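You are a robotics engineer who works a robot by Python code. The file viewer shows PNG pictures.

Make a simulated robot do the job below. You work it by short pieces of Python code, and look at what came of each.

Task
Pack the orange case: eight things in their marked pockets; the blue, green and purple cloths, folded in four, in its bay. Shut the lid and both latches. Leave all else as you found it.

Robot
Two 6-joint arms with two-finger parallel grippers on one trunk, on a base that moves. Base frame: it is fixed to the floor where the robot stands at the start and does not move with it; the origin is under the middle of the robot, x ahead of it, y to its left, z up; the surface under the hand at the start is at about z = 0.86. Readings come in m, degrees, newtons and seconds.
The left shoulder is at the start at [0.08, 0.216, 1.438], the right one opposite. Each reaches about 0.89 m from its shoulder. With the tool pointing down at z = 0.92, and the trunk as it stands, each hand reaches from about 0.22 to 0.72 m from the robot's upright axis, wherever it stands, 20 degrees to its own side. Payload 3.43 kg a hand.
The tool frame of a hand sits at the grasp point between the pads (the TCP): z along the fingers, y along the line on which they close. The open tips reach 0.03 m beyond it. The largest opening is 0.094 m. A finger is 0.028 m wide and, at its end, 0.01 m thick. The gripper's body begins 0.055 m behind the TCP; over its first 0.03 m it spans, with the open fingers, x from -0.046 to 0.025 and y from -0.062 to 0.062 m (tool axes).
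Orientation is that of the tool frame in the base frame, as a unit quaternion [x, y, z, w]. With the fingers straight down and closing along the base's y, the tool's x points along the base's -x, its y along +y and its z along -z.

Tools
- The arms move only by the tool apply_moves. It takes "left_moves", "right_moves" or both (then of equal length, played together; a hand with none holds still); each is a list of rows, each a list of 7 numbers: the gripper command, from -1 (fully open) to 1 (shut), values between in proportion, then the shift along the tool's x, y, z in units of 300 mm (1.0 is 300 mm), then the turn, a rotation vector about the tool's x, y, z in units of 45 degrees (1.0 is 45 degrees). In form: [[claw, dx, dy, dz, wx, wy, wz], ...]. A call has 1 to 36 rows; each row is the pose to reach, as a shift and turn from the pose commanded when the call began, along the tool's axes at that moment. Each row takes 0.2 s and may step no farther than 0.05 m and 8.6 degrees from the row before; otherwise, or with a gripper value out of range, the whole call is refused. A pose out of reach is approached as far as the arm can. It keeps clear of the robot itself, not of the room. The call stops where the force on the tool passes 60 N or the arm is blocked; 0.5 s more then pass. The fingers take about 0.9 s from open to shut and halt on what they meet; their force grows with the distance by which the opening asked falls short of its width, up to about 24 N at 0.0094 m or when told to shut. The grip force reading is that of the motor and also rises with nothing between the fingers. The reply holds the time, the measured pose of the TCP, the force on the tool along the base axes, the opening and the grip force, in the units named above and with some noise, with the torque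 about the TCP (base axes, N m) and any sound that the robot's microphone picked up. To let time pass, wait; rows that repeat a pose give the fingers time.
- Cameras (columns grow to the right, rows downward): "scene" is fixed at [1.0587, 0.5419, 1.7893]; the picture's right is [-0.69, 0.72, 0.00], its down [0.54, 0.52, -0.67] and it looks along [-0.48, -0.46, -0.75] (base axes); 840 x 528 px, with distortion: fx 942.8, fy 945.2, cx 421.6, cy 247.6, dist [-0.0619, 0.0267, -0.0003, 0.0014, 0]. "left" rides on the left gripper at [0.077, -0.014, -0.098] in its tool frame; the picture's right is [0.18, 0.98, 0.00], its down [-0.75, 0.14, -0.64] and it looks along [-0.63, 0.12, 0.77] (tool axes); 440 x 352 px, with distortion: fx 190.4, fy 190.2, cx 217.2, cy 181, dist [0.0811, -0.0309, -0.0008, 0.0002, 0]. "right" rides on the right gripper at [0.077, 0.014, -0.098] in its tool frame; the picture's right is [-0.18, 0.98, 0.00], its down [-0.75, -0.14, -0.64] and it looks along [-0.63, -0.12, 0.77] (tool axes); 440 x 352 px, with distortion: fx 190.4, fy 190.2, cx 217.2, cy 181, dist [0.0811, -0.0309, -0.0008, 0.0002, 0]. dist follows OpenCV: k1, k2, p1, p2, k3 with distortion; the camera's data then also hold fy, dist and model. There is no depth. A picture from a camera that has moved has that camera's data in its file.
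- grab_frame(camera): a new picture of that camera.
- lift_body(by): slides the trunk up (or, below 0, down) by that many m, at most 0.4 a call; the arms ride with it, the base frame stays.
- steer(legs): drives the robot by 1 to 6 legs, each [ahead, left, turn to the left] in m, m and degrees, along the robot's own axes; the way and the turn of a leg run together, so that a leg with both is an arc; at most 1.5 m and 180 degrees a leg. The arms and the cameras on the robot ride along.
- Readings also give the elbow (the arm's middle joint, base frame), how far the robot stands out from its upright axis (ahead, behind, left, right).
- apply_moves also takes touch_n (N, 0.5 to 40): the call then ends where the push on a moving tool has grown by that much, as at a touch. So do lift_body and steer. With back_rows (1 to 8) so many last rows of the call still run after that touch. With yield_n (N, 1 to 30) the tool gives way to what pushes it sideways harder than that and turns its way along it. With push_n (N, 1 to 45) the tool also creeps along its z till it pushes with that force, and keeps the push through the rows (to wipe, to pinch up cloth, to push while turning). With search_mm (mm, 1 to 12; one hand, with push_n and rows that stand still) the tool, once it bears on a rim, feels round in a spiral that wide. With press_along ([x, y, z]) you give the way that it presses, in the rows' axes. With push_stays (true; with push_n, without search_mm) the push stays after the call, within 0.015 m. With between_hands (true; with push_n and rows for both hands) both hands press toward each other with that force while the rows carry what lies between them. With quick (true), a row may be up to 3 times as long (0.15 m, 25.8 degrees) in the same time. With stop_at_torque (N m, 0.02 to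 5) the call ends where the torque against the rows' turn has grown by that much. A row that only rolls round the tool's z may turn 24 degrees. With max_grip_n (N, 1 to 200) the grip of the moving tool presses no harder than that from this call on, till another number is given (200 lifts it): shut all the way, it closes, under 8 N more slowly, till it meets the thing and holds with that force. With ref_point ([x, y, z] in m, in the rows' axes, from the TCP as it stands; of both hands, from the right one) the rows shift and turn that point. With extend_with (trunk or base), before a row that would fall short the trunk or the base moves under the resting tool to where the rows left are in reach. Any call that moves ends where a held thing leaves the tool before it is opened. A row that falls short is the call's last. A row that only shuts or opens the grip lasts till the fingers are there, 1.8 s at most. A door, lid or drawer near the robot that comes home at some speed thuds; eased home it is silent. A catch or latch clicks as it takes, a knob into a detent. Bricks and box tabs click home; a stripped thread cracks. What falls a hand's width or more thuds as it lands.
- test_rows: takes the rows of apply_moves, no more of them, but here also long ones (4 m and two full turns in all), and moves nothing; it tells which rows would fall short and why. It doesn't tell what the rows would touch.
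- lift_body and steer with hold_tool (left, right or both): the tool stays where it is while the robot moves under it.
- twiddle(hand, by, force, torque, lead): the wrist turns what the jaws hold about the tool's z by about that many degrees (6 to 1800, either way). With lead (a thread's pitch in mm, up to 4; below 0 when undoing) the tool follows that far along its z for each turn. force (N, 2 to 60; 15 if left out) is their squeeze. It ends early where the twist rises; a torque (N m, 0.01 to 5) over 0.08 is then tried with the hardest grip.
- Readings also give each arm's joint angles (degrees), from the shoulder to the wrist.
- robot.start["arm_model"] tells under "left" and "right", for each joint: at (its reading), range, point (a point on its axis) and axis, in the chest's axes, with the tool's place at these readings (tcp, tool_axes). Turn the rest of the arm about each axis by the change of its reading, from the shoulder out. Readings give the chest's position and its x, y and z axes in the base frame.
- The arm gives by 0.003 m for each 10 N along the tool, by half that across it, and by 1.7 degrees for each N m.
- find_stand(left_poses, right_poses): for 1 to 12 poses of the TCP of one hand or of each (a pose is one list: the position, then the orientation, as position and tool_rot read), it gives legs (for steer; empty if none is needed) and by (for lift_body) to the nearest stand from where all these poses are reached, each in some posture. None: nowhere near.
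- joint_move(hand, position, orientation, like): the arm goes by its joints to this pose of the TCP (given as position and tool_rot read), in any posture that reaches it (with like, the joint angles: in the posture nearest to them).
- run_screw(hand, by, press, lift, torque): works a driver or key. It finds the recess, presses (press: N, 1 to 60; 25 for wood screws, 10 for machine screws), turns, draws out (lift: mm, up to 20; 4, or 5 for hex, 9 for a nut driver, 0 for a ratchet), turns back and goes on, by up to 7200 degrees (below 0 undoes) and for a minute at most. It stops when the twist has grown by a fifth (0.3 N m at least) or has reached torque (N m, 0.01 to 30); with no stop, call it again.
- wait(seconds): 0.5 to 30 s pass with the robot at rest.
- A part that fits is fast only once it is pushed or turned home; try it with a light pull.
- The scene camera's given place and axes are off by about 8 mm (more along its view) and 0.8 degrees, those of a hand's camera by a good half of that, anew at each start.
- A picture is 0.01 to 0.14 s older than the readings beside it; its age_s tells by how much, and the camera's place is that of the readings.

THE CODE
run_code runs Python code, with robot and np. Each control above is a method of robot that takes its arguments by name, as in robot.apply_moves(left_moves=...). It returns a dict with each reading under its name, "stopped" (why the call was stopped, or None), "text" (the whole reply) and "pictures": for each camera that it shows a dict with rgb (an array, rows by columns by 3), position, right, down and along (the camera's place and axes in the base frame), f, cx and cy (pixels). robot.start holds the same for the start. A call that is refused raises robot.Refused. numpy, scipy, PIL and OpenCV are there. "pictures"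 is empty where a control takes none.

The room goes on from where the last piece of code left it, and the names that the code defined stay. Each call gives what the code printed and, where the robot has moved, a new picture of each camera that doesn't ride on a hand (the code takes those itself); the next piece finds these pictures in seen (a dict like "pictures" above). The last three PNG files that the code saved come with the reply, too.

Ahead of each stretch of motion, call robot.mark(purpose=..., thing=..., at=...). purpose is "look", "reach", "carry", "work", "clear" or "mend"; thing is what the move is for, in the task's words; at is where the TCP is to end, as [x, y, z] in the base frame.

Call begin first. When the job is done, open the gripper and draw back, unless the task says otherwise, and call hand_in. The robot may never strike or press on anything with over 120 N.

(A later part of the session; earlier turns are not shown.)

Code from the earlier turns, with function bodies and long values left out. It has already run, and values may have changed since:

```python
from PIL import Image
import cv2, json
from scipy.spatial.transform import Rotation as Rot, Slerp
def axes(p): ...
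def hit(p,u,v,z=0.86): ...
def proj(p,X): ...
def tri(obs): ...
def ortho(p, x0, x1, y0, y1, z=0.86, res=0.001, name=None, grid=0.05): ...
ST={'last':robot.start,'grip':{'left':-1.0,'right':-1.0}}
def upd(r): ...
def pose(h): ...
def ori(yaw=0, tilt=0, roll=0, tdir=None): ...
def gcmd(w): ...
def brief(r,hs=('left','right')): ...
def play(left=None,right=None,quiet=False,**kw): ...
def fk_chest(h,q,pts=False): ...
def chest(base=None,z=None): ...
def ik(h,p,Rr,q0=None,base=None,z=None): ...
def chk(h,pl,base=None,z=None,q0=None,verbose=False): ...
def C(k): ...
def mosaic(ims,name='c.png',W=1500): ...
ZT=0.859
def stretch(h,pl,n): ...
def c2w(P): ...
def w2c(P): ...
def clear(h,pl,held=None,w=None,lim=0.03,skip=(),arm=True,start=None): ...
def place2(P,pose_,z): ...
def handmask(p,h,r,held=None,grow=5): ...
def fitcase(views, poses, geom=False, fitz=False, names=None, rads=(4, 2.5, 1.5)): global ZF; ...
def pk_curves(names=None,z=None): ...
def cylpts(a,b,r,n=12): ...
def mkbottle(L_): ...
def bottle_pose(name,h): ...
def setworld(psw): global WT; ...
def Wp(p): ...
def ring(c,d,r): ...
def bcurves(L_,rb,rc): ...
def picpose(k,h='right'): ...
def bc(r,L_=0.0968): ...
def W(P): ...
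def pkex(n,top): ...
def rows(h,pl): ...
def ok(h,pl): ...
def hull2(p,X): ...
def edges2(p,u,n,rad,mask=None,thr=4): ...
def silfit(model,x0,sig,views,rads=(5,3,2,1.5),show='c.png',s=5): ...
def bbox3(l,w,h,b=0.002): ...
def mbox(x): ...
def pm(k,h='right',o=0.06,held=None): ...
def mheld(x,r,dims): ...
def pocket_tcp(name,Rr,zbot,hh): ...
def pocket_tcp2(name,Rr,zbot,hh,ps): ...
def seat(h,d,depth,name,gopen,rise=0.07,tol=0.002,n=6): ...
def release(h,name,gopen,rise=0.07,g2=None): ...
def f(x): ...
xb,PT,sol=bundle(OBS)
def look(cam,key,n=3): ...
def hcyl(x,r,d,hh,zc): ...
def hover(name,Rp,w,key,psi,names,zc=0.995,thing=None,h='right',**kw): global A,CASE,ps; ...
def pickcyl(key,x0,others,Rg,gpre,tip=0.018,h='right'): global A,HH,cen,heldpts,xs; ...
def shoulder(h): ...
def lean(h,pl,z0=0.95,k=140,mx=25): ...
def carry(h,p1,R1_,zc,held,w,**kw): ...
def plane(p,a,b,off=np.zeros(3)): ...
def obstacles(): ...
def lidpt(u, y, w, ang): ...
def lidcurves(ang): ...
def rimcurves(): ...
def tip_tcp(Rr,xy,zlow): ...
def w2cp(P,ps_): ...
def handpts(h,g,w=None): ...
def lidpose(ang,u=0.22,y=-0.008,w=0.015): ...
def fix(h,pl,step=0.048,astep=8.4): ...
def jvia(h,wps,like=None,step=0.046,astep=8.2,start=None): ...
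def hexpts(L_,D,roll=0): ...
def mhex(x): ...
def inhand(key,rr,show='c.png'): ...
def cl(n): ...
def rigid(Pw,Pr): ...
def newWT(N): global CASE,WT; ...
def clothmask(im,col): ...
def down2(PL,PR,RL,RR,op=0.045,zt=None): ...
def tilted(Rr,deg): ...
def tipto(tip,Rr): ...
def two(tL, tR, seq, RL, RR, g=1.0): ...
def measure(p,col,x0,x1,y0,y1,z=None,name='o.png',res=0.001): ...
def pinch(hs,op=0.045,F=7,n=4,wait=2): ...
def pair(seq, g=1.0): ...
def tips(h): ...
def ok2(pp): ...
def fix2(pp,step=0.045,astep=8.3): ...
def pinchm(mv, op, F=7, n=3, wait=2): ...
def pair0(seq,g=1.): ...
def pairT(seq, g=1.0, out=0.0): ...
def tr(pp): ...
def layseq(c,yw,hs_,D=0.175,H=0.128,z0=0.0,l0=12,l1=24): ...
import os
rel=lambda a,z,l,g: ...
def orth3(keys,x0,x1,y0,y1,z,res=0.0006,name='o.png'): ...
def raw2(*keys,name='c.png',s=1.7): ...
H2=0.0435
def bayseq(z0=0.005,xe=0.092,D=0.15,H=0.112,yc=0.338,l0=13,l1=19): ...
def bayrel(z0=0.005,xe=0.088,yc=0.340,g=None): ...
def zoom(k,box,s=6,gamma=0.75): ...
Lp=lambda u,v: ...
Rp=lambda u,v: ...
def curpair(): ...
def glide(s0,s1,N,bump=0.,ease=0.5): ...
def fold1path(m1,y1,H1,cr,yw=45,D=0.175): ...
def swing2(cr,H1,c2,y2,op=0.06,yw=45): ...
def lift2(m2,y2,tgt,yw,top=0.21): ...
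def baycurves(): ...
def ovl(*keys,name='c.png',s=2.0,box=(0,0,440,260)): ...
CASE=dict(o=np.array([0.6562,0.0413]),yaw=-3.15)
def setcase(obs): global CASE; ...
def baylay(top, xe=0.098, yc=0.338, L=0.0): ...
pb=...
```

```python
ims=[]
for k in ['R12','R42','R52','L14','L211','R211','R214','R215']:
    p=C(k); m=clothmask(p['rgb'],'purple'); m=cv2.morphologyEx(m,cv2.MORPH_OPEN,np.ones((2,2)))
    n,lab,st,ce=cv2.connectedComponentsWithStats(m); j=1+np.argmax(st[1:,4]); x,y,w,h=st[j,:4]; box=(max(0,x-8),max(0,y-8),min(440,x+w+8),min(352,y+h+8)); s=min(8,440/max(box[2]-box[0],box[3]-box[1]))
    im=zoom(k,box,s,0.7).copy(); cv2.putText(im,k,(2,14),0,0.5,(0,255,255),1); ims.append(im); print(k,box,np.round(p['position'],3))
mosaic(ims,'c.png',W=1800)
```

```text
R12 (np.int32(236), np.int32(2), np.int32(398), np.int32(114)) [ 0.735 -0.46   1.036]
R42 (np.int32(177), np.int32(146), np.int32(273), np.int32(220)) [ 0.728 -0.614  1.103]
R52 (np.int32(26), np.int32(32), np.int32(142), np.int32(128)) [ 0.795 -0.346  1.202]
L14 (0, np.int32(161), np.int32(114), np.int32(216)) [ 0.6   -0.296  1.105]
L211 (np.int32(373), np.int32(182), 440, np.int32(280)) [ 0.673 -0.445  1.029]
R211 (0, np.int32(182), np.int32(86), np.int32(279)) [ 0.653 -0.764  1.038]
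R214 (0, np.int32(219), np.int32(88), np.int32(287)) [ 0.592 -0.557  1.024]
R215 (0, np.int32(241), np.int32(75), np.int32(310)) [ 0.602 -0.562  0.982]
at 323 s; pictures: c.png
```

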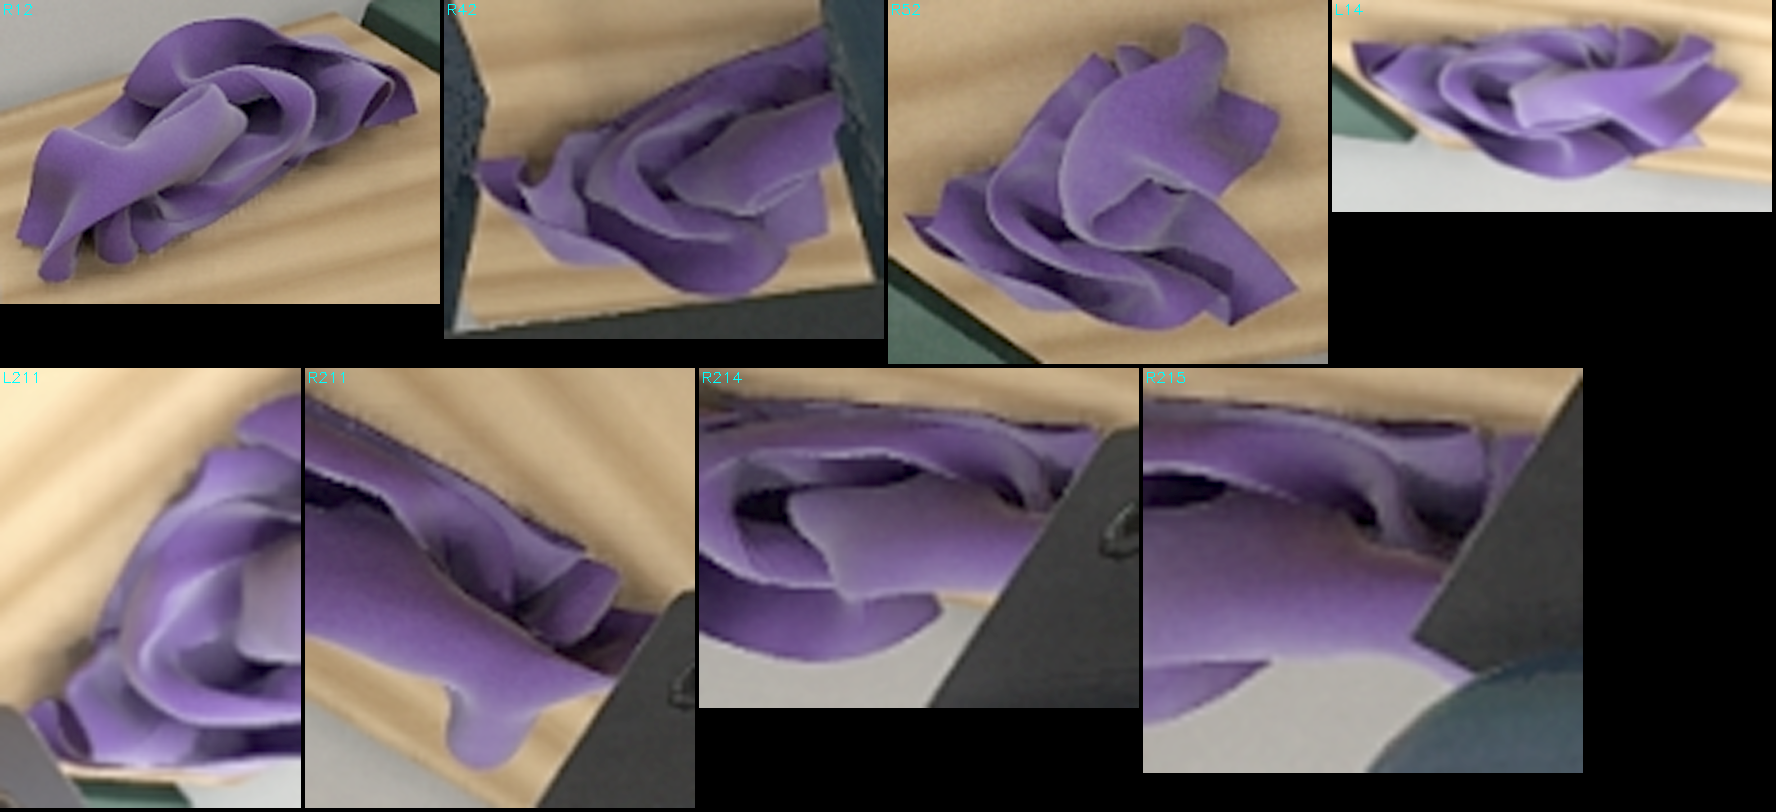

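```python
ims=[]
for k in ['R12','R52','R42']:
    ortho(C(k),0.90,1.20,-0.80,-0.48,z=0.868,res=0.00055,name='/tmp/_t.png'); im=np.array(Image.open('/tmp/_t.png')); ims.append((255*(im/255.)**0.75).astype(np.uint8))
os.remove('/tmp/_t.png'); mosaic(ims,'o.png',W=1900)
for k,b in (('S210',(0.2162,-0.4783)),):
    for z in (0.15,0.25,0.3): print(z,[np.round(hit(C(k),u,v,z)[:2]-b,2).tolist() for u,v in ((283,207),(350,190),(430,192),(470,212),(475,260),(447,340),(395,250))])
print(W(PT['tgNR']),W(PT['wNL']))
```

```text
0.15 [[-0.08, -0.33], [-0.23, -0.26], [-0.36, -0.11], [-0.38, 0.01], [-0.27, 0.12], [-0.06, 0.22], [-0.17, -0.04]]
0.25 [[-0.02, -0.25], [-0.16, -0.18], [-0.29, -0.04], [-0.31, 0.07], [-0.21, 0.17], [-0.01, 0.27], [-0.11, 0.02]]
0.3 [[0.01, -0.21], [-0.13, -0.14], [-0.25, -0.01], [-0.27, 0.1], [-0.17, 0.2], [0.02, 0.3], [-0.08, 0.06]]
[ 0.5399 -0.722   0.8588] [ 0.5398 -0.8138  0.8563]
at 323 s; pictures: o.png
```

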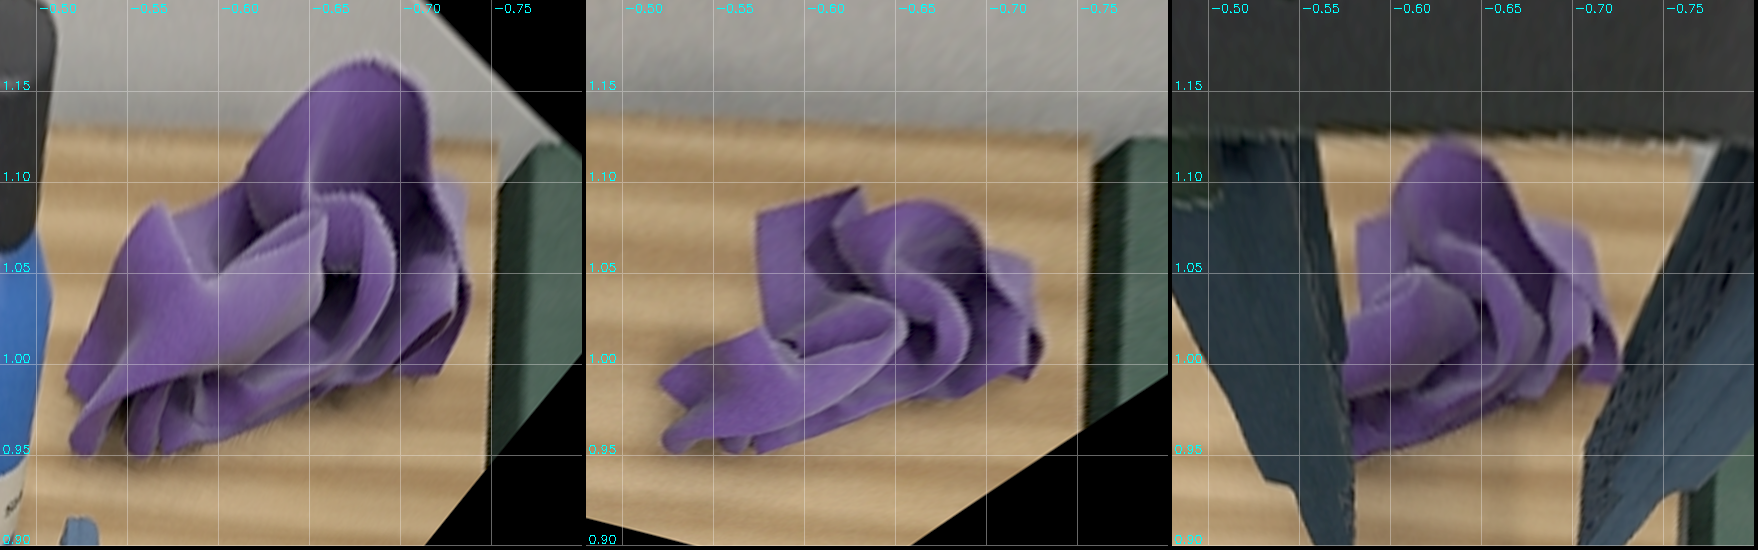

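```python
print(robot.start.get('stands out'), ST['last']['stands out'])
leg=np.array([[0.545,-0.72,z] for z in np.linspace(0,0.8,9)])
ims=[]
for k in ['L210','L211','L213','L214','L216','L202','L205']:
    p=C(k); im=zoom(k,(0,0,220,352),1.5,0.6).copy(); cv2.putText(im,k,(2,14),0,0.5,(0,255,255),1)
    cam=(leg-np.array(p['position']))@axes(p)
    for u,c in zip(proj(p,leg),cam):
        if c[2]>0.05 and np.hypot(c[0],c[1])/c[2]<1.6: cv2.circle(im,(int(u[0]*1.5),int(u[1]*1.5)),2,(255,0,255),-1)
    ims.append(im)
mosaic(ims,'c.png',W=1700)
```

```text
[0.61, 0.33, 0.42, 0.3] [0.52, 0.4, 0.44, 0.37]
at 323 s; pictures: c.png
```

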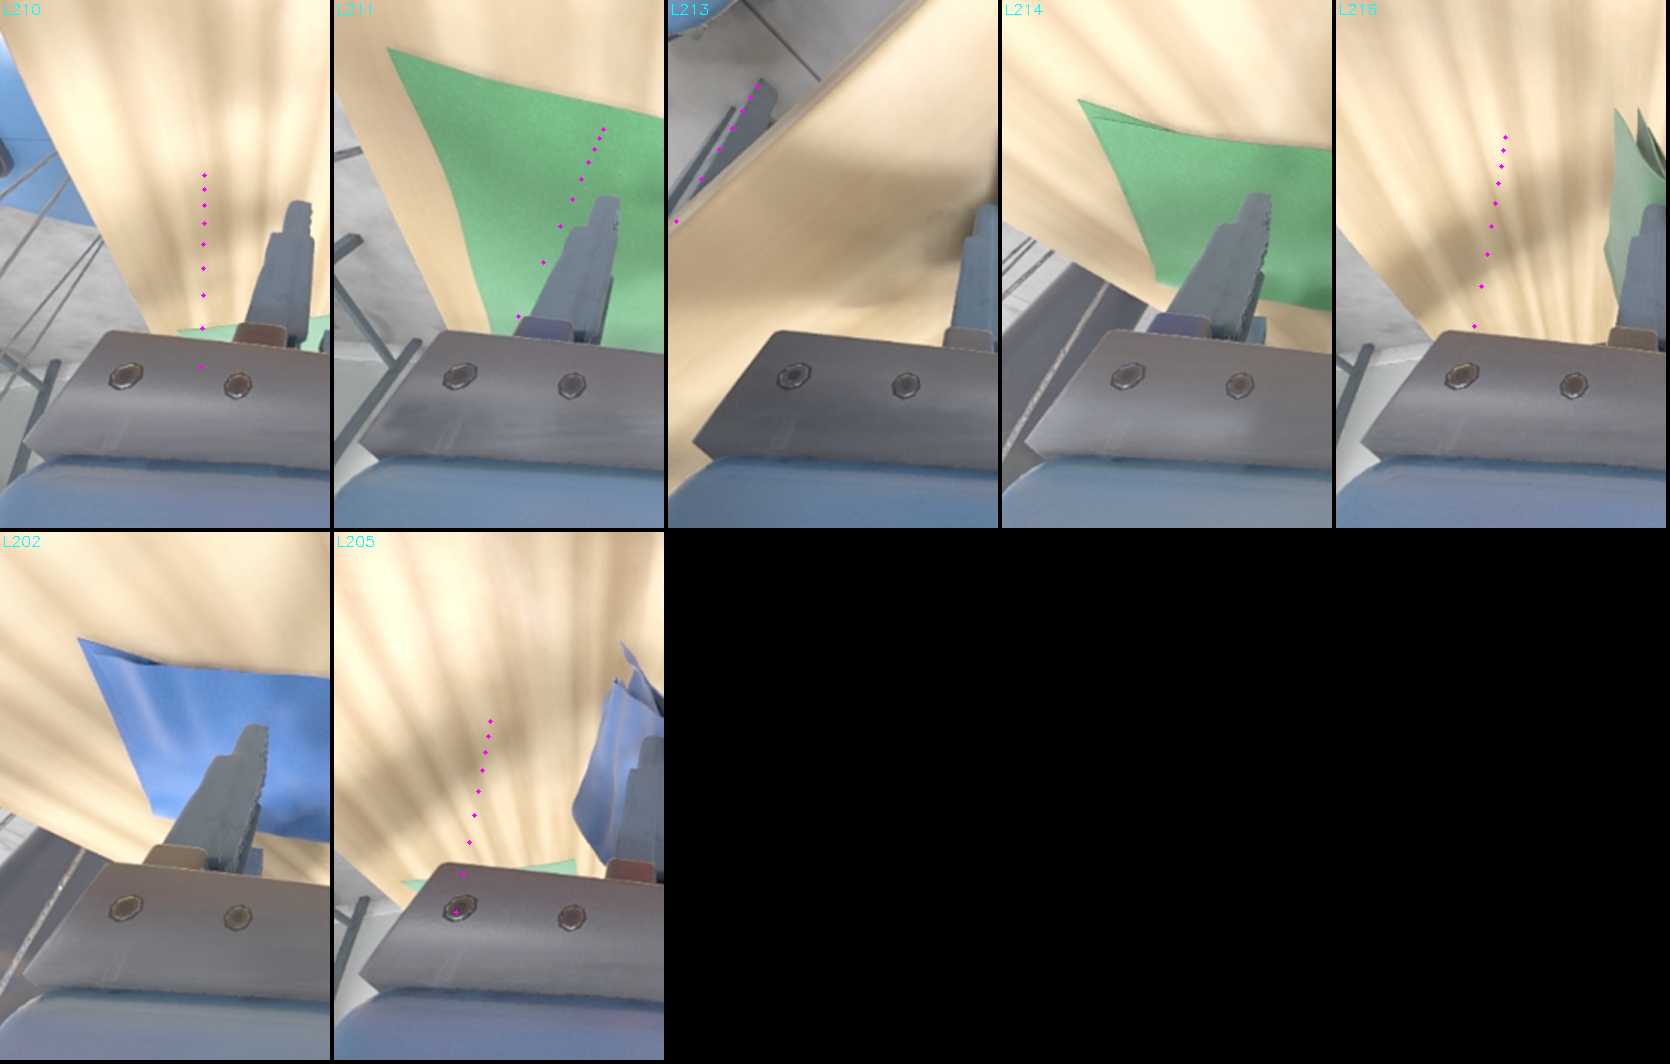

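```python
robot.mark(purpose='reach',thing='purple cloth',at=[0.87,-0.12,1.047])
r=upd(robot.steer(legs=[[0.085,-0.425,0]])); brief(r); print(r['robot x, y, heading'],r['chest position'],r['stands out'])
a=look('left','L221',3); b=look('right','R221',3); raw2('L221','R221')
RL=ori(-50,22); RR=ori(-3,14)
tL=np.array([0.925,-0.45,ZT+0.10]); tR=np.array([1.0,-0.64,ZT+0.11])
gL=gcmd(0.06); gR=gcmd(0.085)
pl=jvia('left',[(tipto(tL,RL),RL,gL)]); pr=jvia('right',[(tipto(tR,RR),RR,gR)])
n=max(len(pl),len(pr)); pp={'left':stretch('left',pl,n),'right':stretch('right',pr,n)}
print(ok2(pp),n); chk('left',pp['left']); chk('right',pp['right']); clear('left',pp['left']); clear('right',pp['right'])
print(np.round([np.linalg.norm(a[0]-b[0]) for a,b in zip(pp['left'],pp['right'])],3))
```

```text
t=326.1 stopped=None
 left p=[0.8775, -0.0137, 1.048] q=[0.727, 0.668, 0.059, 0.149] F=[0.2, 0.2, -2.4] open=0.0218 gf=0.0 j=[21.1, 8.9, 0.0, 117.0, 14.2, -112.1, -107.7]
 right p=[0.8715, -0.1196, 1.0474] q=[-0.682, 0.714, -0.067, 0.147] F=[-1.1, -1.4, -1.1] open=0.0222 gf=0.0 j=[-50.2, 32.4, 0.0, 80.5, -9.2, -96.5, -40.7]
[0.3811, -0.3258, -1.3] [0.385, -0.3257, 1.4386] [0.52, 0.41, 0.44, 0.35]
True 13
left rows 13 max err 0.0000 at 12 qmin [ -33.   10.    0.   86.    6. -110. -100.] qmax [ 16.  22.   0. 114.  13. -86. -15.]
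right rows 13 max err 0.0000 at 12 qmin [-46.  24.   0.  81.  -8. -97. -38.] qmax [ 10.  32.   0.  86.   2. -96.  -8.]
clearance mm: all > 30 | rows 13
clearance mm: all > 30 | rows 13
[0.111 0.116 0.122 0.129 0.137 0.145 0.154 0.164 0.173 0.183 0.193 0.203
 0.212]
at 326 s; pictures: scene, c.png
```

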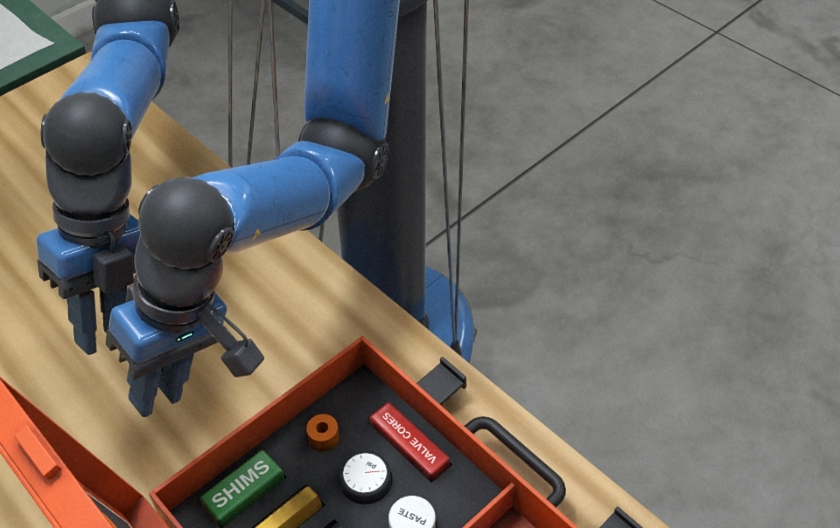

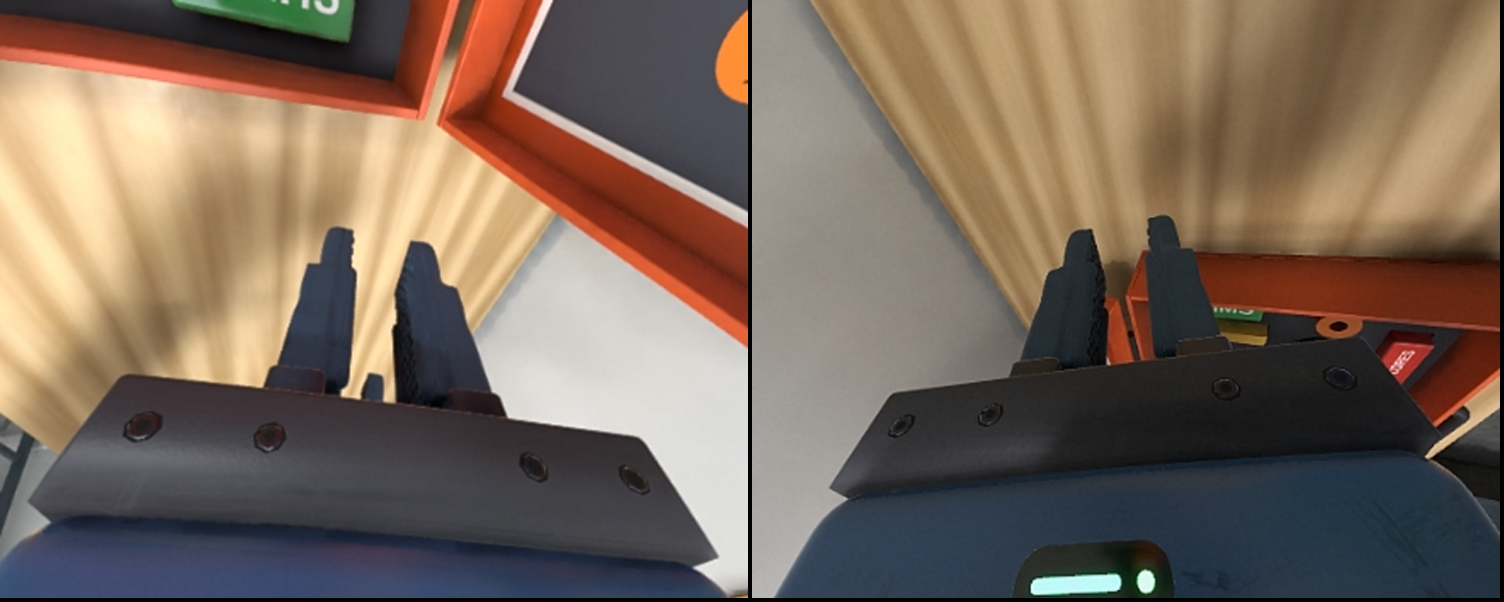

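```python
from scipy.spatial import cKDTree
def hh(pp):
    d=[]
    for a,b in zip(pp['left'],pp['right']):
        A=np.vstack([a[0]+a[1].apply(v) for v in handpts('left',a[2]).values()]); B_=np.vstack([b[0]+b[1].apply(v) for v in handpts('right',b[2]).values()])
        d.append(cKDTree(A).query(B_)[0].min())
    print('hand-hand mm',np.round(1000*np.array(d)).astype(int))
def warp(h,pl,n,pw):
    P=[(*pose(h),ST['grip'][h])]+list(pl); out=[]
    for u in np.linspace(0,1,n+1)[1:]:
        t=len(pl)*u**pw; i=min(int(t),len(pl)-1);u=t-i;a,b=P[i],P[i+1]
        out.append((a[0]+(b[0]-a[0])*u,a[1]*Rot.from_rotvec((a[1].inv()*b[1]).as_rotvec()*u),a[2]+(b[2]-a[2])*u))
    return out
pp={'left':warp('left',pl,15,1.35),'right':stretch('right',pr,13)}; pp['right']+=[pp['right'][-1]]*2; hh(pp)
print(np.round([np.linalg.norm(a[0]-b[0]) for a,b in zip(pp['left'],pp['left'][1:])],3))
assert ok2(pp)
robot.mark(purpose='reach',thing='purple cloth',at=[float(x) for x in pp['right'][-1][0]])
r=play(**pp)
a=look('left','L222',6); b=look('right','R222',6); raw2('L222','R222')
```

```text
hand-hand mm [ 50  69  89 100 113 125 138 150 160 171 177 179 179 144 113]
[0.018 0.022 0.025 0.027 0.029 0.03  0.032 0.033 0.035 0.036 0.037 0.038
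 0.039 0.04 ]
t=329.9 stopped=None
 left p=[0.9176, -0.44, 0.9873] q=[0.414, 0.89, -0.081, 0.174] F=[0.1, 0.6, -2.1] open=0.0597 gf=0.1 j=[-33.1, 21.7, 0.0, 86.2, 5.8, -86.5, -14.9]
 right p=[0.9933, -0.6375, 0.9998] q=[0.025, 0.992, -0.006, 0.121] F=[-1.0, -0.5, -2.1] open=0.085 gf=0.0 j=[9.7, 24.2, 0.0, 86.2, 1.7, -96.6, -7.5]
  >left joints allow a turn about the tool's z of: [150.0, -180.0]
  >right joints allow a turn about the tool's z of: [180.0, -160.0]
at 330 s; pictures: scene, c.png
```

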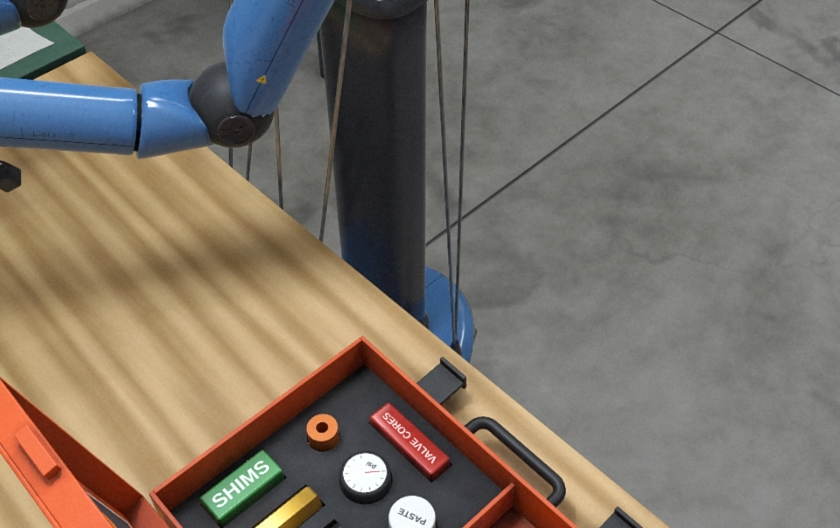

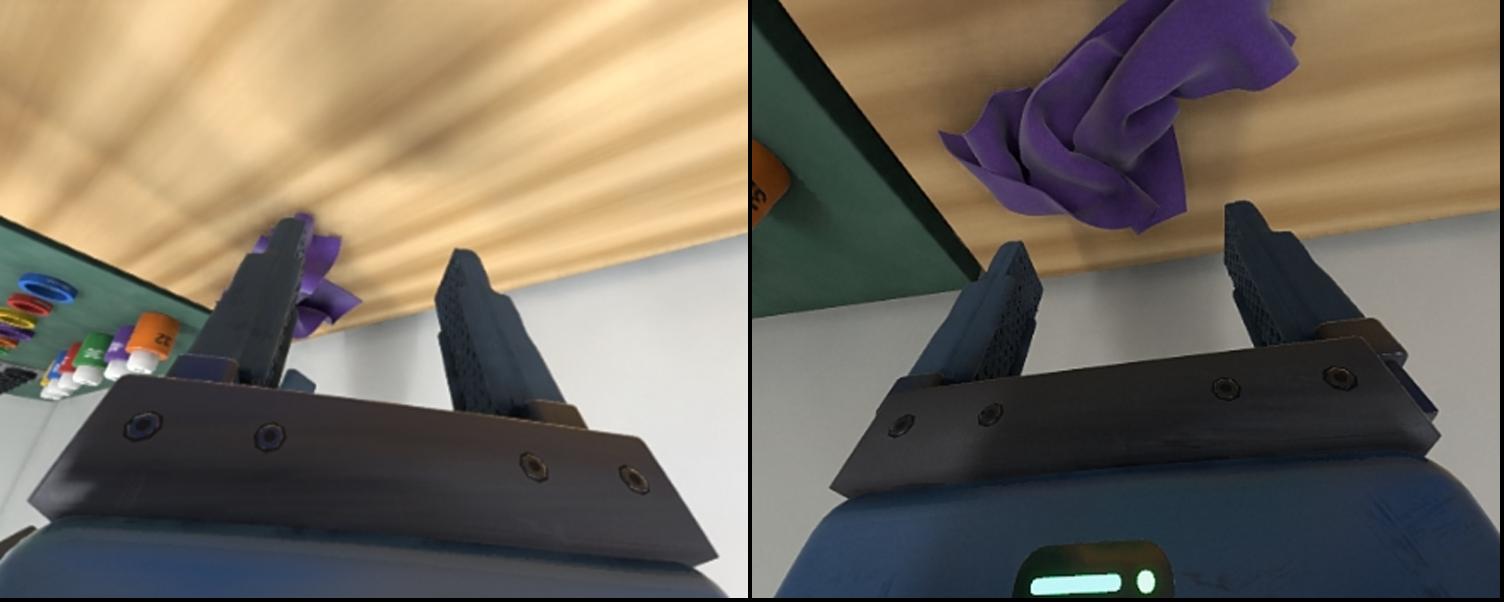

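```python
b=look('right','R223',12)
def enh(k,box,s,rot=False):
    im=C(k)['rgb'][box[1]:box[3],box[0]:box[2]].astype(np.float32); im=cv2.resize(im,None,fx=s,fy=s,interpolation=cv2.INTER_LANCZOS4)
    m=cv2.resize(clothmask(C(k)['rgb'],'purple')[box[1]:box[3],box[0]:box[2]],None,fx=s,fy=s,interpolation=cv2.INTER_NEAREST)>0
    hi=np.percentile(im[m].max(1),99.5); im=np.clip(im/hi,0,1)**0.9*255; im=im+0.9*(im-cv2.GaussianBlur(im,(0,0),s*1.5)); im=np.clip(im,0,255).astype(np.uint8)
    return np.ascontiguousarray(im[::-1,::-1] if rot else im)
Image.fromarray(enh('R223',(100,0,330,145),7,True)).save('c.png')
mosaic([enh('R12',(236,2,398,114),6),enh('R52',(26,32,142,128),7,True)],'o.png',W=1900)
```

```text
at 330 s; pictures: c.png, o.png
```

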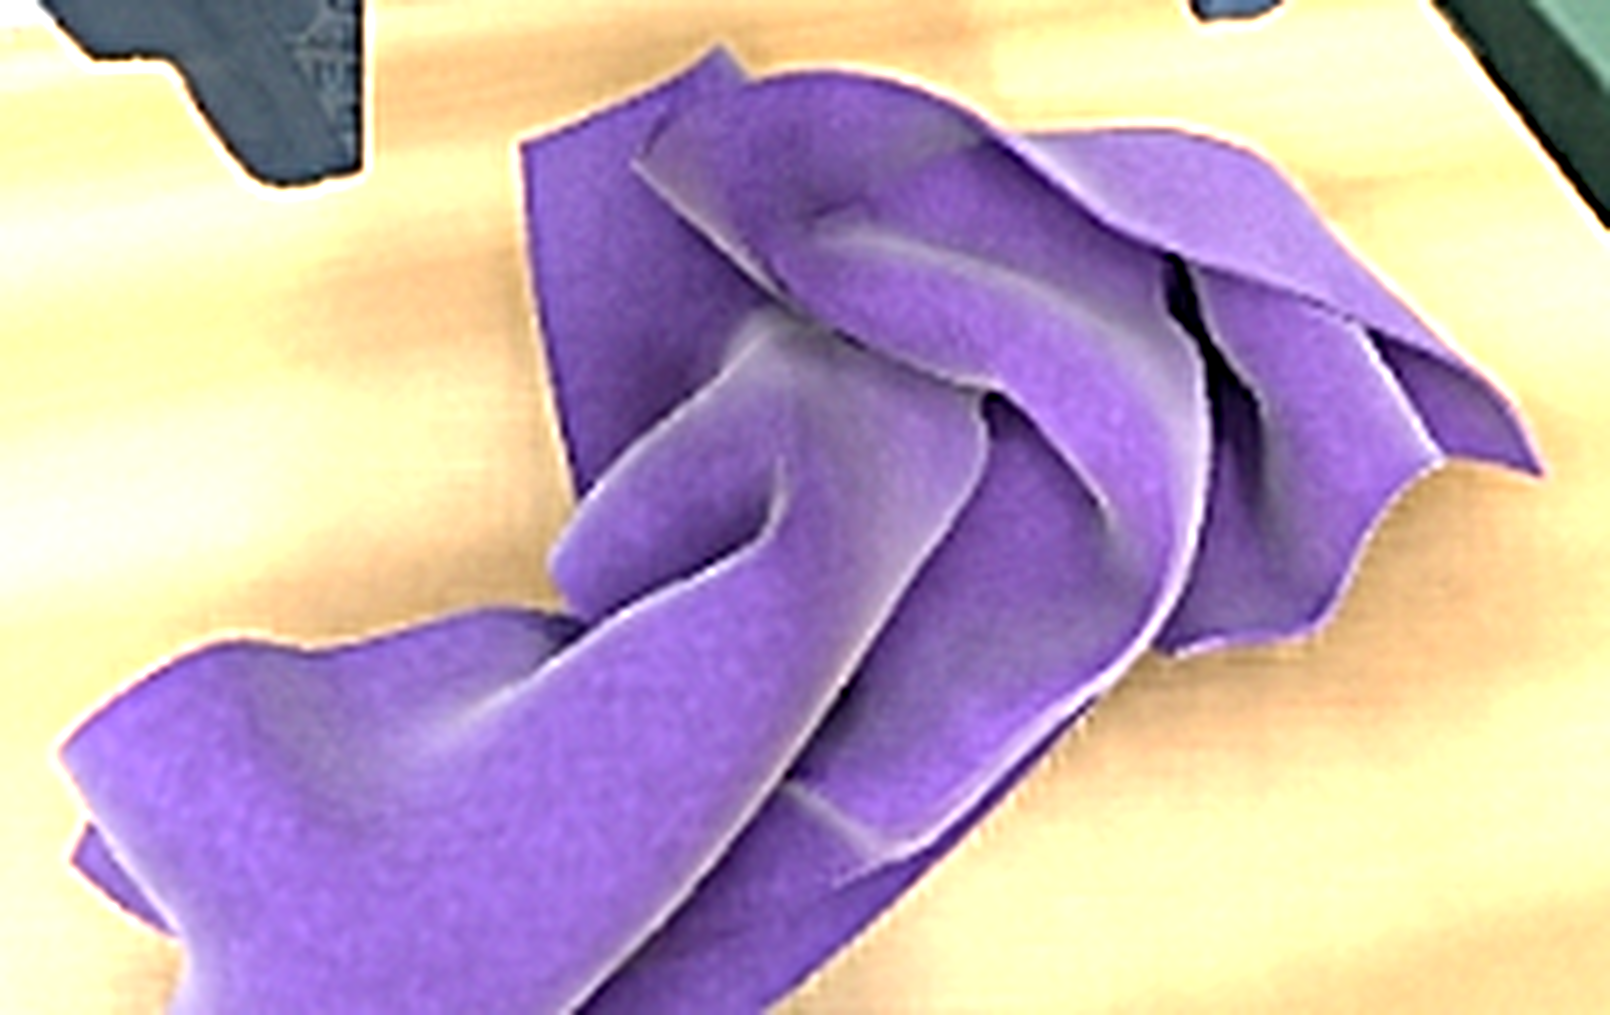

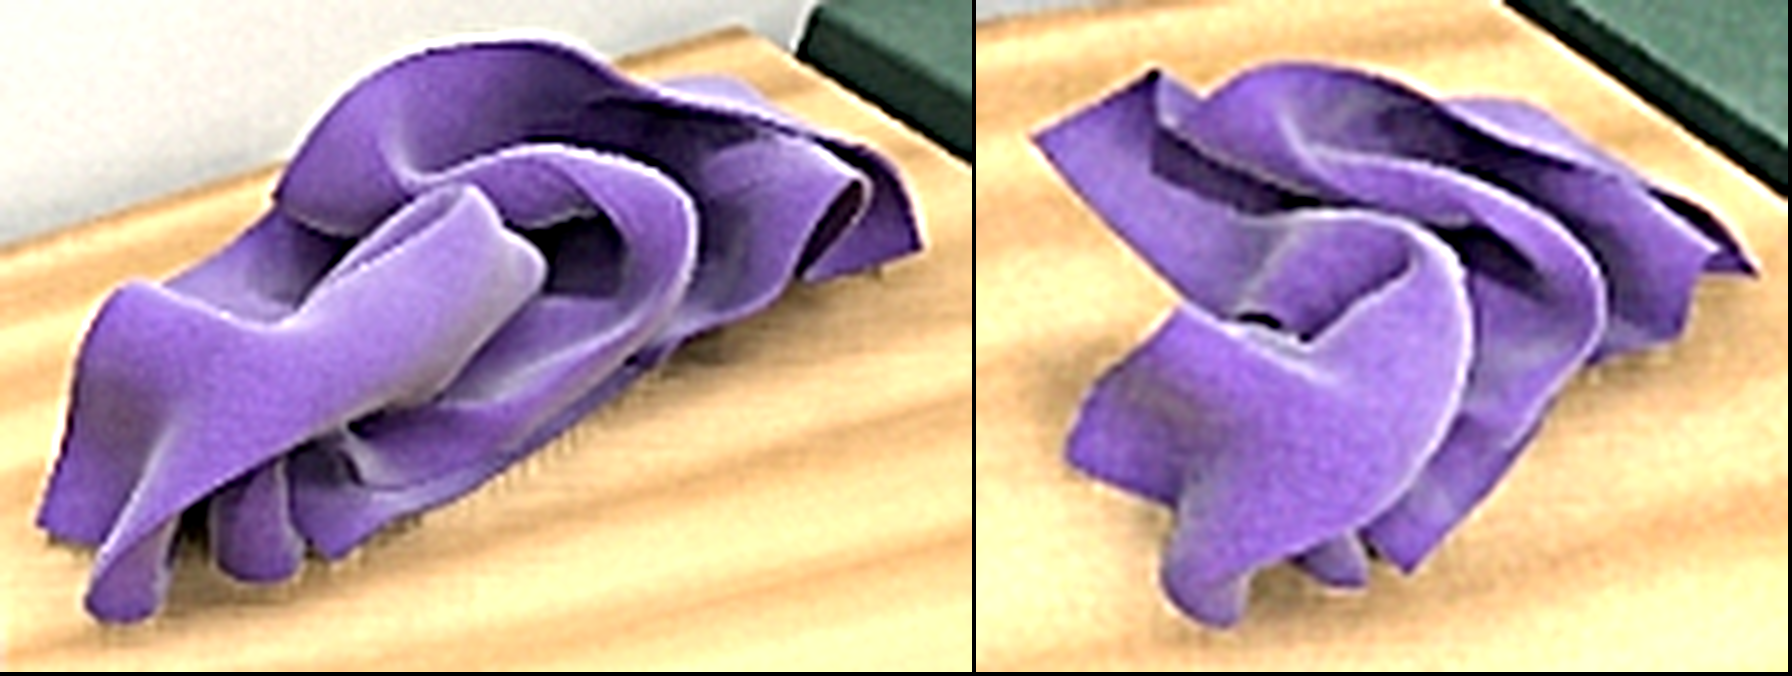

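```python
P223=lambda u,v:(100+(1610-1-u+.5)/7-.5,(1015-1-v+.5)/7-.5)
P12=lambda u,v:(236+(u+.5)/6-.5,2+(v+.5)/6-.5)
P52=lambda u,v:(26+(812-1-(u-976)+.5)/7-.5,32+(672-1-v+.5)/7-.5)
z=ZT+.001
A0=hit(C('R223'),*P223(520,146),z); B0=hit(C('R223'),*P223(1545,477),z); D0=hit(C('R223'),*P223(70,860),z); print('A',A0,'B',B0,'D',D0)
A1=hit(C('R52'),*P52(1030,137),z); B1=hit(C('R52'),*P52(1760,275),z); C1=hit(C('R52'),*P52(1410,575),z); print('52',A1,B1,C1)
B2=hit(C('R12'),*P12(922,251),z); D2=hit(C('R12'),*P12(38,526),z); C2=hit(C('R12'),*P12(332,560),z); print('12',B2,D2,C2)
def shiftpic(p,T):
    q=dict(p); q['position']=T[0].apply(p['position'])+T[1]
    for k in ('right','down','along'): q[k]=T[0].apply(np.array(p[k]))
    return q
T52=rigid([A1,B1],[A0,B0]); T12=rigid([B2,D2],[B0,D0]); q52=shiftpic(C('R52'),T52); q12=shiftpic(C('R12'),T12)
print('C',T52[0].apply(C1)+T52[1],T12[0].apply(C2)+T12[1])
print('wave',tri([(C('R223'),*P223(1442,460)),(q12,*P12(862,180)),(q52,*P52(1718,248))]))
print('flap top',tri([(C('R223'),*P223(1500,392)),(q12,*P12(905,185))]))
ims=[]
for p in (C('R223'),q12,q52):
    ortho(p,0.90,1.14,-0.79,-0.49,z=z,res=0.0005,name='/tmp/_t.png',grid=0.02); im=np.array(Image.open('/tmp/_t.png')); ims.append((255*(im/255.)**0.7).astype(np.uint8))
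os.remove('/tmp/_t.png'); mosaic(ims,'o.png',W=1900)
```

```text
A [ 1.0742 -0.5994  0.86  ] B [ 0.9744 -0.7474  0.86  ] D [ 0.98   -0.5364  0.86  ]
52 [ 1.0897 -0.5794  0.86  ] [ 0.9949 -0.7319  0.86  ] [ 0.9535 -0.5801  0.86  ]
12 [ 1.0059 -0.7328  0.86  ] [ 1.0045 -0.5185  0.86  ] [ 0.9599 -0.5751  0.86  ]
yaw -2.1531256677870405 t [0.0073 0.0209 0.    ] res [[0.3, 0.5], [-0.3, -0.5]]
yaw -1.8932645494881588 t [-0.0068  0.0167  0.    ] res [[-0.0, -1.6], [0.0, 1.6]]
C [ 0.9384 -0.5946  0.86  ] [ 0.9335 -0.5899  0.86  ]
wave (array([ 0.9716, -0.7218,  0.8825]), [0.0005511797941955681, 0.0005342353931495844, 0.0005967882436870714])
flap top (array([ 0.9815, -0.7423,  0.8729]), [0.0006134791533387933, 0.0006134791533389052])
at 330 s; pictures: o.png
```

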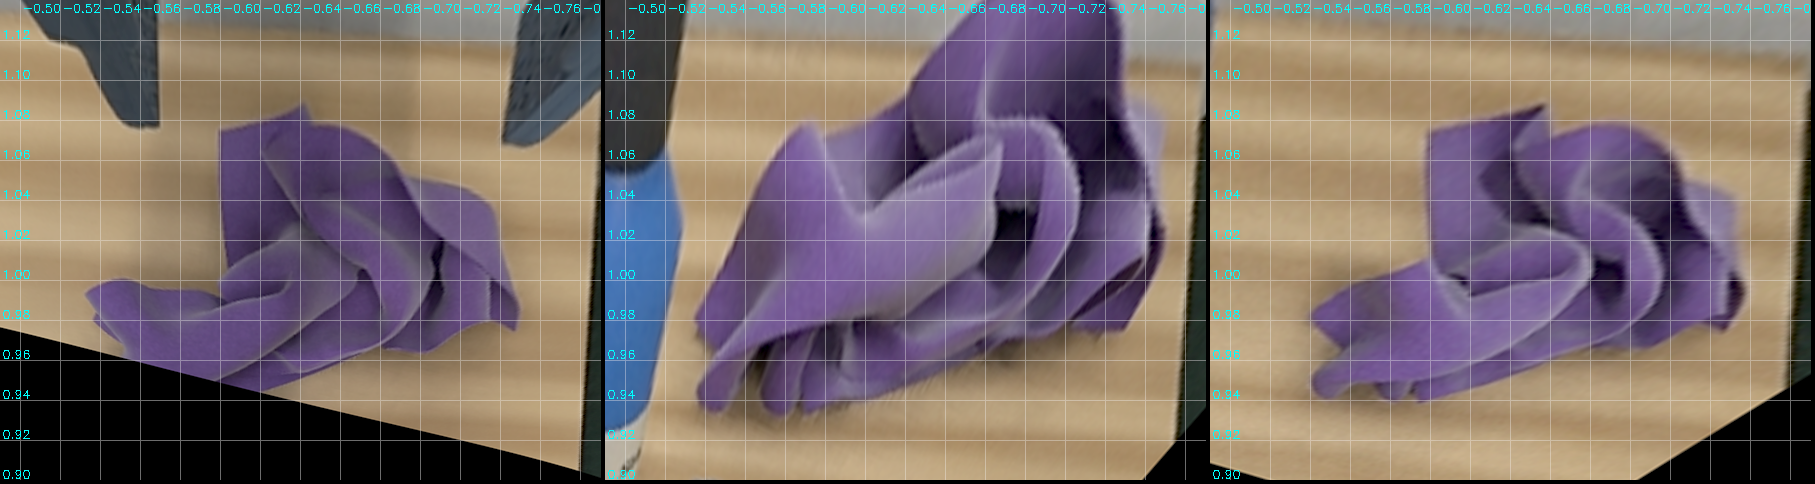

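```python
a=look('left','L223',12)
mosaic([enh('L223',(135,115,225,205),9,True),enh('L14',(40,155,120,216),10,True),enh('R211',(20,200,86,279),8,True),enh('R223',(240,0,330,75),9,True)],'c.png',W=1900)
```

```text
at 330 s; pictures: c.png
```

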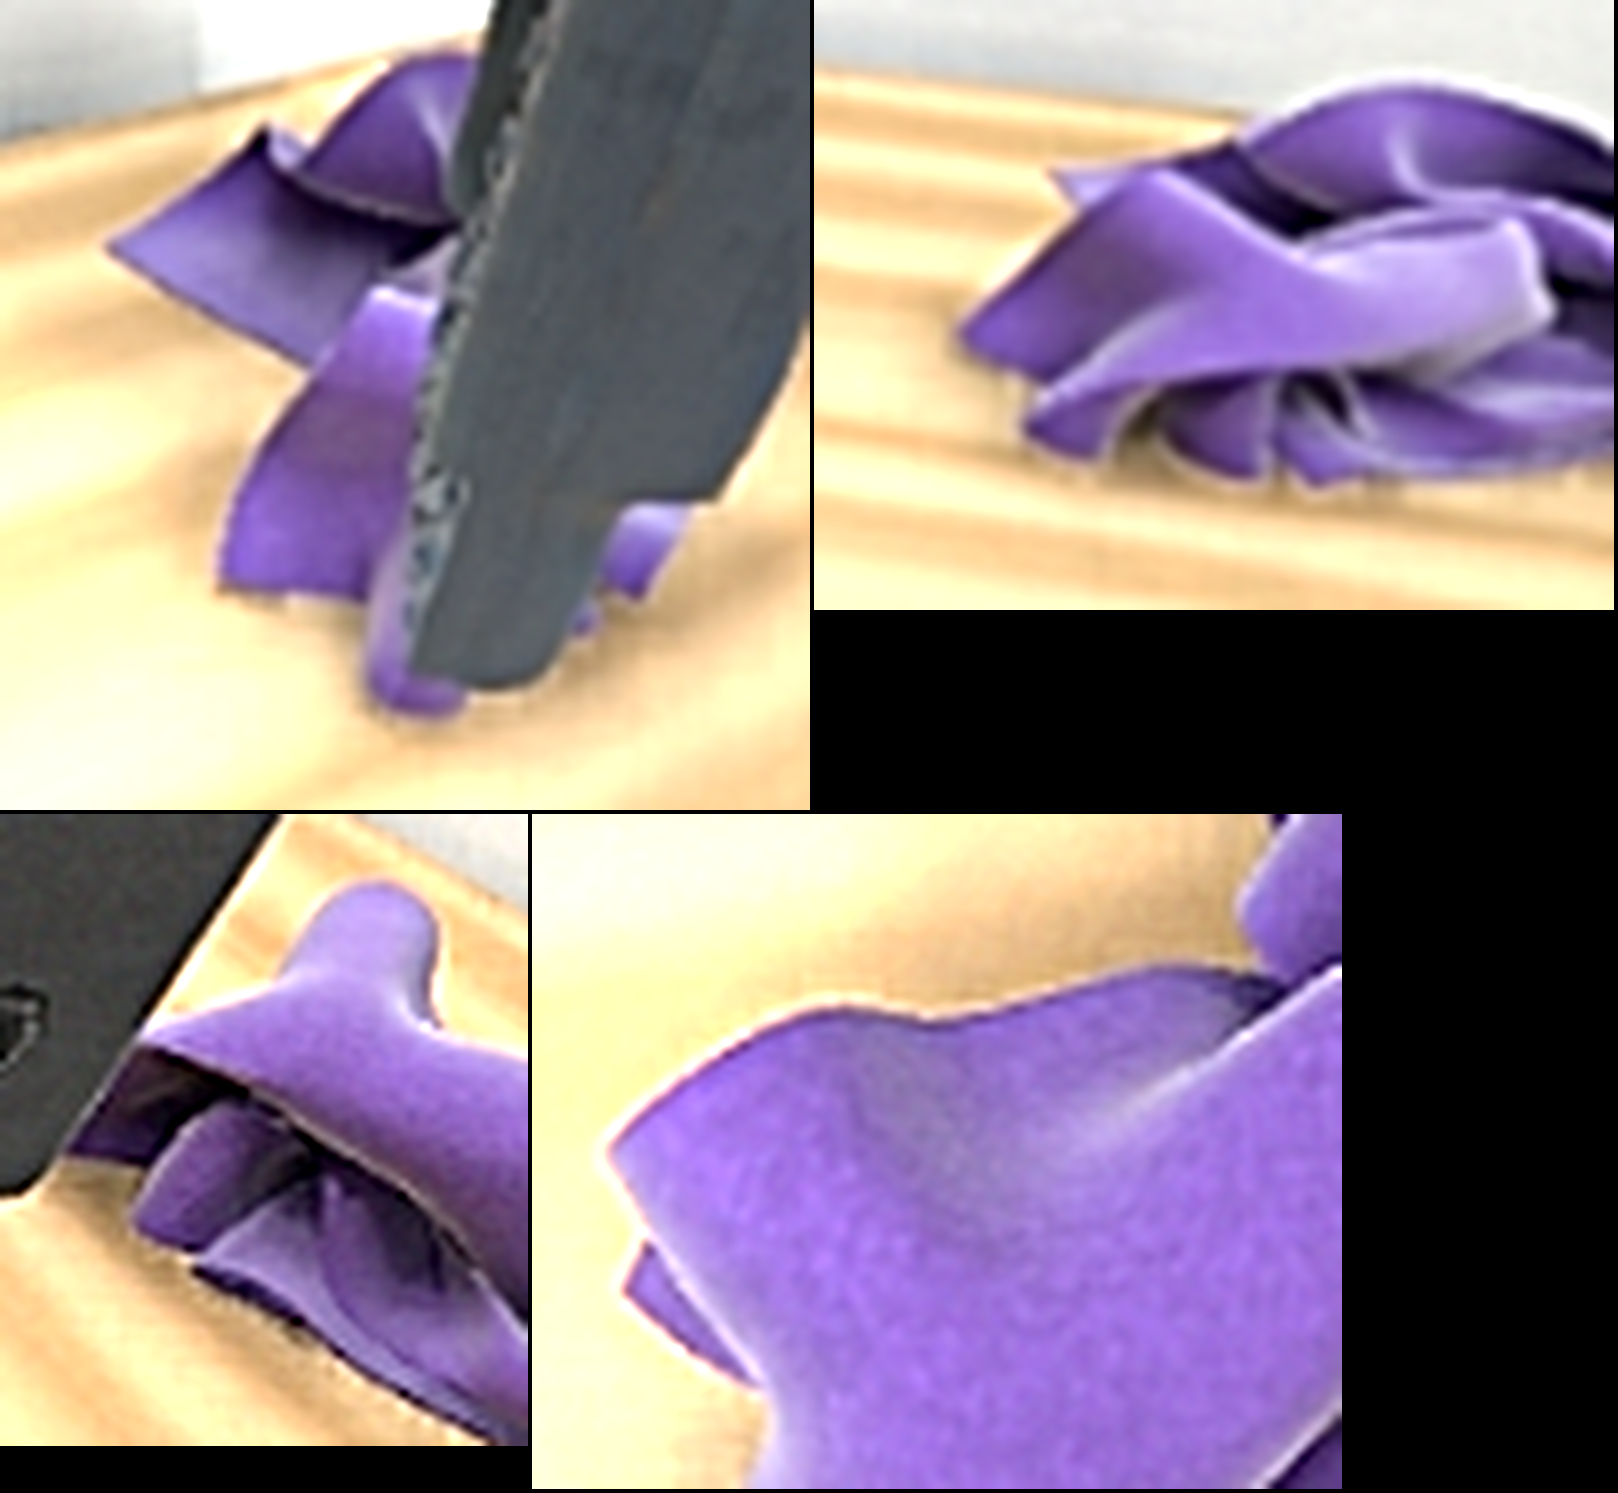

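```python
PL=lambda u,v:(135+(810-1-u+.5)/9-.5,115+(810-1-v+.5)/9-.5)
PR=lambda u,v:(240+(810-1-(u-532)+.5)/9-.5,(675-1-(v-814)+.5)/9-.5)
print('D',tri([(C('L223'),*PL(218,590)),(C('R223'),*PR(622,1293))]),hit(C('L223'),*PL(218,590),z),'A',tri([(C('L223'),*PL(103,247)),(C('R223'),*P223(520,146))]))
cl=np.array([PL(*x) for x in [(218,590),(222,545),(235,495),(262,440),(300,390),(335,340),(372,287),(420,290)]]); crr=np.array([PR(*x) for x in [(650,1238),(606,1152),(680,1085),(760,1035),(840,1007),(930,1018),(1050,995),(1170,965)]])
crr=np.array([np.interp(np.linspace(0,7,141),range(8),crr[:,i]) for i in range(2)]).T
for u in cl:
    res=[tri([(C('L223'),*u),(C('R223'),*v)]) for v in crr]; j=int(np.argmin([r_[1][0] for r_ in res])); print(j,np.round(res[j][0],4),round(res[j][1][0],4))
for td,tl in ((-90,55),(-100,55),(-110,55),(-100,45),(-110,45)):
    RD=ori(td+180,tl,tdir=td); q,e=ik('left',tipto([0.98,-0.552,0.875],RD),RD,[-30,25,0,70,40,-80,120]); print(td,tl,np.round(q),round(e,4))
RA=ori(93); q,e=ik('right',tipto([1.05,-0.603,ZT+.002],RA),RA,[5,30,0,50,0,-80,-100]); print(np.round(q),e)
q,e=ik('right',tipto([1.05,-0.603,ZT+.06],RA),RA,[5,30,0,50,0,-80,-100]); print(np.round(q),e)
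```

```text
D (array([ 0.9779, -0.5379,  0.863 ]), [0.0007773064752166131, 0.0007773064752165388]) [ 0.9792 -0.5405  0.86  ] A (array([ 1.0743, -0.5995,  0.8595]), [0.00027141275025676016, 0.0002714127502569471])
140 [ 1.0154 -0.5844  0.8123] 0.0002
119 [ 1.0059 -0.5722  0.836 ] 0.0
100 [ 0.9979 -0.5639  0.8566] 0.0
89 [ 0.9929 -0.5628  0.8721] 0.0
18 [ 0.9757 -0.5482  0.8979] 0.0
74 [ 0.9827 -0.5642  0.8975] 0.0
60 [ 0.9768 -0.5636  0.9104] 0.0003
96 [ 0.9762 -0.5751  0.9066] 0.0
-90 55 [-26.  47.   0.  12.  67. -49.  76.] 0.0222
-100 55 [-25.  48.   0.  12.  63. -54.  73.] 0.0408
-110 55 [-25.  49.   0.  12.  59. -59.  70.] 0.0598
-100 45 [-27.  50.   0.  12.  51. -53.  82.] 0.0323
-110 45 [-27.  51.   0.  12.  49. -57.  76.] 0.0494
[  5.  54.   0.  12.   0. -66. -99.] 0.0007285877579859235
[  5.  44.   0.  44.   0. -88. -99.] 2.2576941221536814e-09
at 330 s; pictures: none, as the robot has not moved
```

```python
for zc in (1.36,1.32):
    for td,tl in ((-90,55),(-90,45),(-100,55),(-100,45)):
        RD=ori(td+180,tl,tdir=td); q,e=ik('left',tipto([0.98,-0.555,0.875],RD),RD,[-30,35,0,50,60,-70,80],z=zc); c,A_=chest(None,zc); J=fk_chest('left',q,True)[2]; print(zc,td,tl,np.round(q),round(e,4),'elbow',np.round(c+A_@J[3],3),'wrist',np.round(c+A_@J[5],3))
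    q,e=ik('right',tipto([1.05,-0.603,ZT+.002],RA),RA,[5,30,0,50,0,-80,-100],z=zc); print(np.round(q),e)
# D's free edge from views with a wide base
q14=C('L14'); PL14=lambda u,v:(40+(800-1-(u-814)+.5)/10-.5,155+(610-1-v+.5)/10-.5)
print('L14 A, D',hit(q14,*PL14(1052,172),z),hit(q14,*PL14(957,333),z))
e12=np.array([P12(*x) for x in [(38,526),(55,465),(72,400),(82,340),(105,298),(130,284),(165,290)]]); e12=np.array([np.interp(np.linspace(0,6,121),range(7),e12[:,i]) for i in range(2)]).T
for v in crr[[0,10,20,30,40,50,60,70,80]]:
    res=[tri([(q12,*u),(C('R223'),*v)]) for u in e12]; j=int(np.argmin([r_[1][0] for r_ in res])); print(j,np.round(res[j][0],4),round(res[j][1][0],4))
```

```text
1.36 -90 55 [-25.  41.   0.  37.  57. -62.  95.] 0.0 elbow [ 0.708 -0.228  1.112] wrist [ 0.98  -0.363  1.01 ]
1.36 -90 45 [-27.  42.   0.  41.  43. -65. 106.] 0.0 elbow [ 0.707 -0.24   1.117] wrist [ 0.98  -0.389  1.041]
1.36 -100 55 [-24.  54.   0.  12.  61. -63.  78.] 0.0087 elbow [ 0.753 -0.245  1.176] wrist [ 1.003 -0.363  1.015]
1.36 -100 45 [-26.  56.   0.  12.  49. -63.  87.] 0.0023 elbow [ 0.755 -0.259  1.191] wrist [ 1.006 -0.391  1.042]
[  5.  43.   0.  49.   0. -92. -99.] 3.194323674470114e-10
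1.32 -90 55 [-25.  38.   0.  50.  53. -67. 104.] 0.0 elbow [ 0.697 -0.222  1.059] wrist [ 0.98  -0.363  1.01 ]
1.32 -90 45 [-27.  40.   0.  51.  41. -72. 112.] 0.0 elbow [ 0.7   -0.236  1.068] wrist [ 0.98  -0.389  1.041]
1.32 -100 55 [-24.  49.   0.  30.  57. -71.  89.] 0.0 elbow [ 0.739 -0.236  1.11 ] wrist [ 1.013 -0.365  1.01 ]
1.32 -100 45 [-26.  48.   0.  36.  45. -74.  99.] 0.0 elbow [ 0.732 -0.247  1.107] wrist [ 1.009 -0.391  1.041]
[   5.   43.    0.   57.    0. -100.  -99.] 2.8207544628229133e-12
L14 A, D [ 1.084  -0.5798  0.86  ] [ 0.9982 -0.5266  0.86  ]
115 [ 0.9633 -0.5582  0.9126] 0.0
24 [ 0.9818 -0.5415  0.8755] 0.0
47 [ 0.9789 -0.5454  0.8922] 0.0
97 [ 0.9728 -0.5552  0.9102] 0.0
34 [ 0.9888 -0.5458  0.8784] 0.0
22 [ 0.9958 -0.5448  0.8657] 0.0
111 [ 0.9785 -0.5622  0.9058] 0.0
117 [ 0.9795 -0.5649  0.9043] 0.0
120 [ 0.9809 -0.5672  0.9026] 0.0007
at 330 s; pictures: none, as the robot has not moved
```

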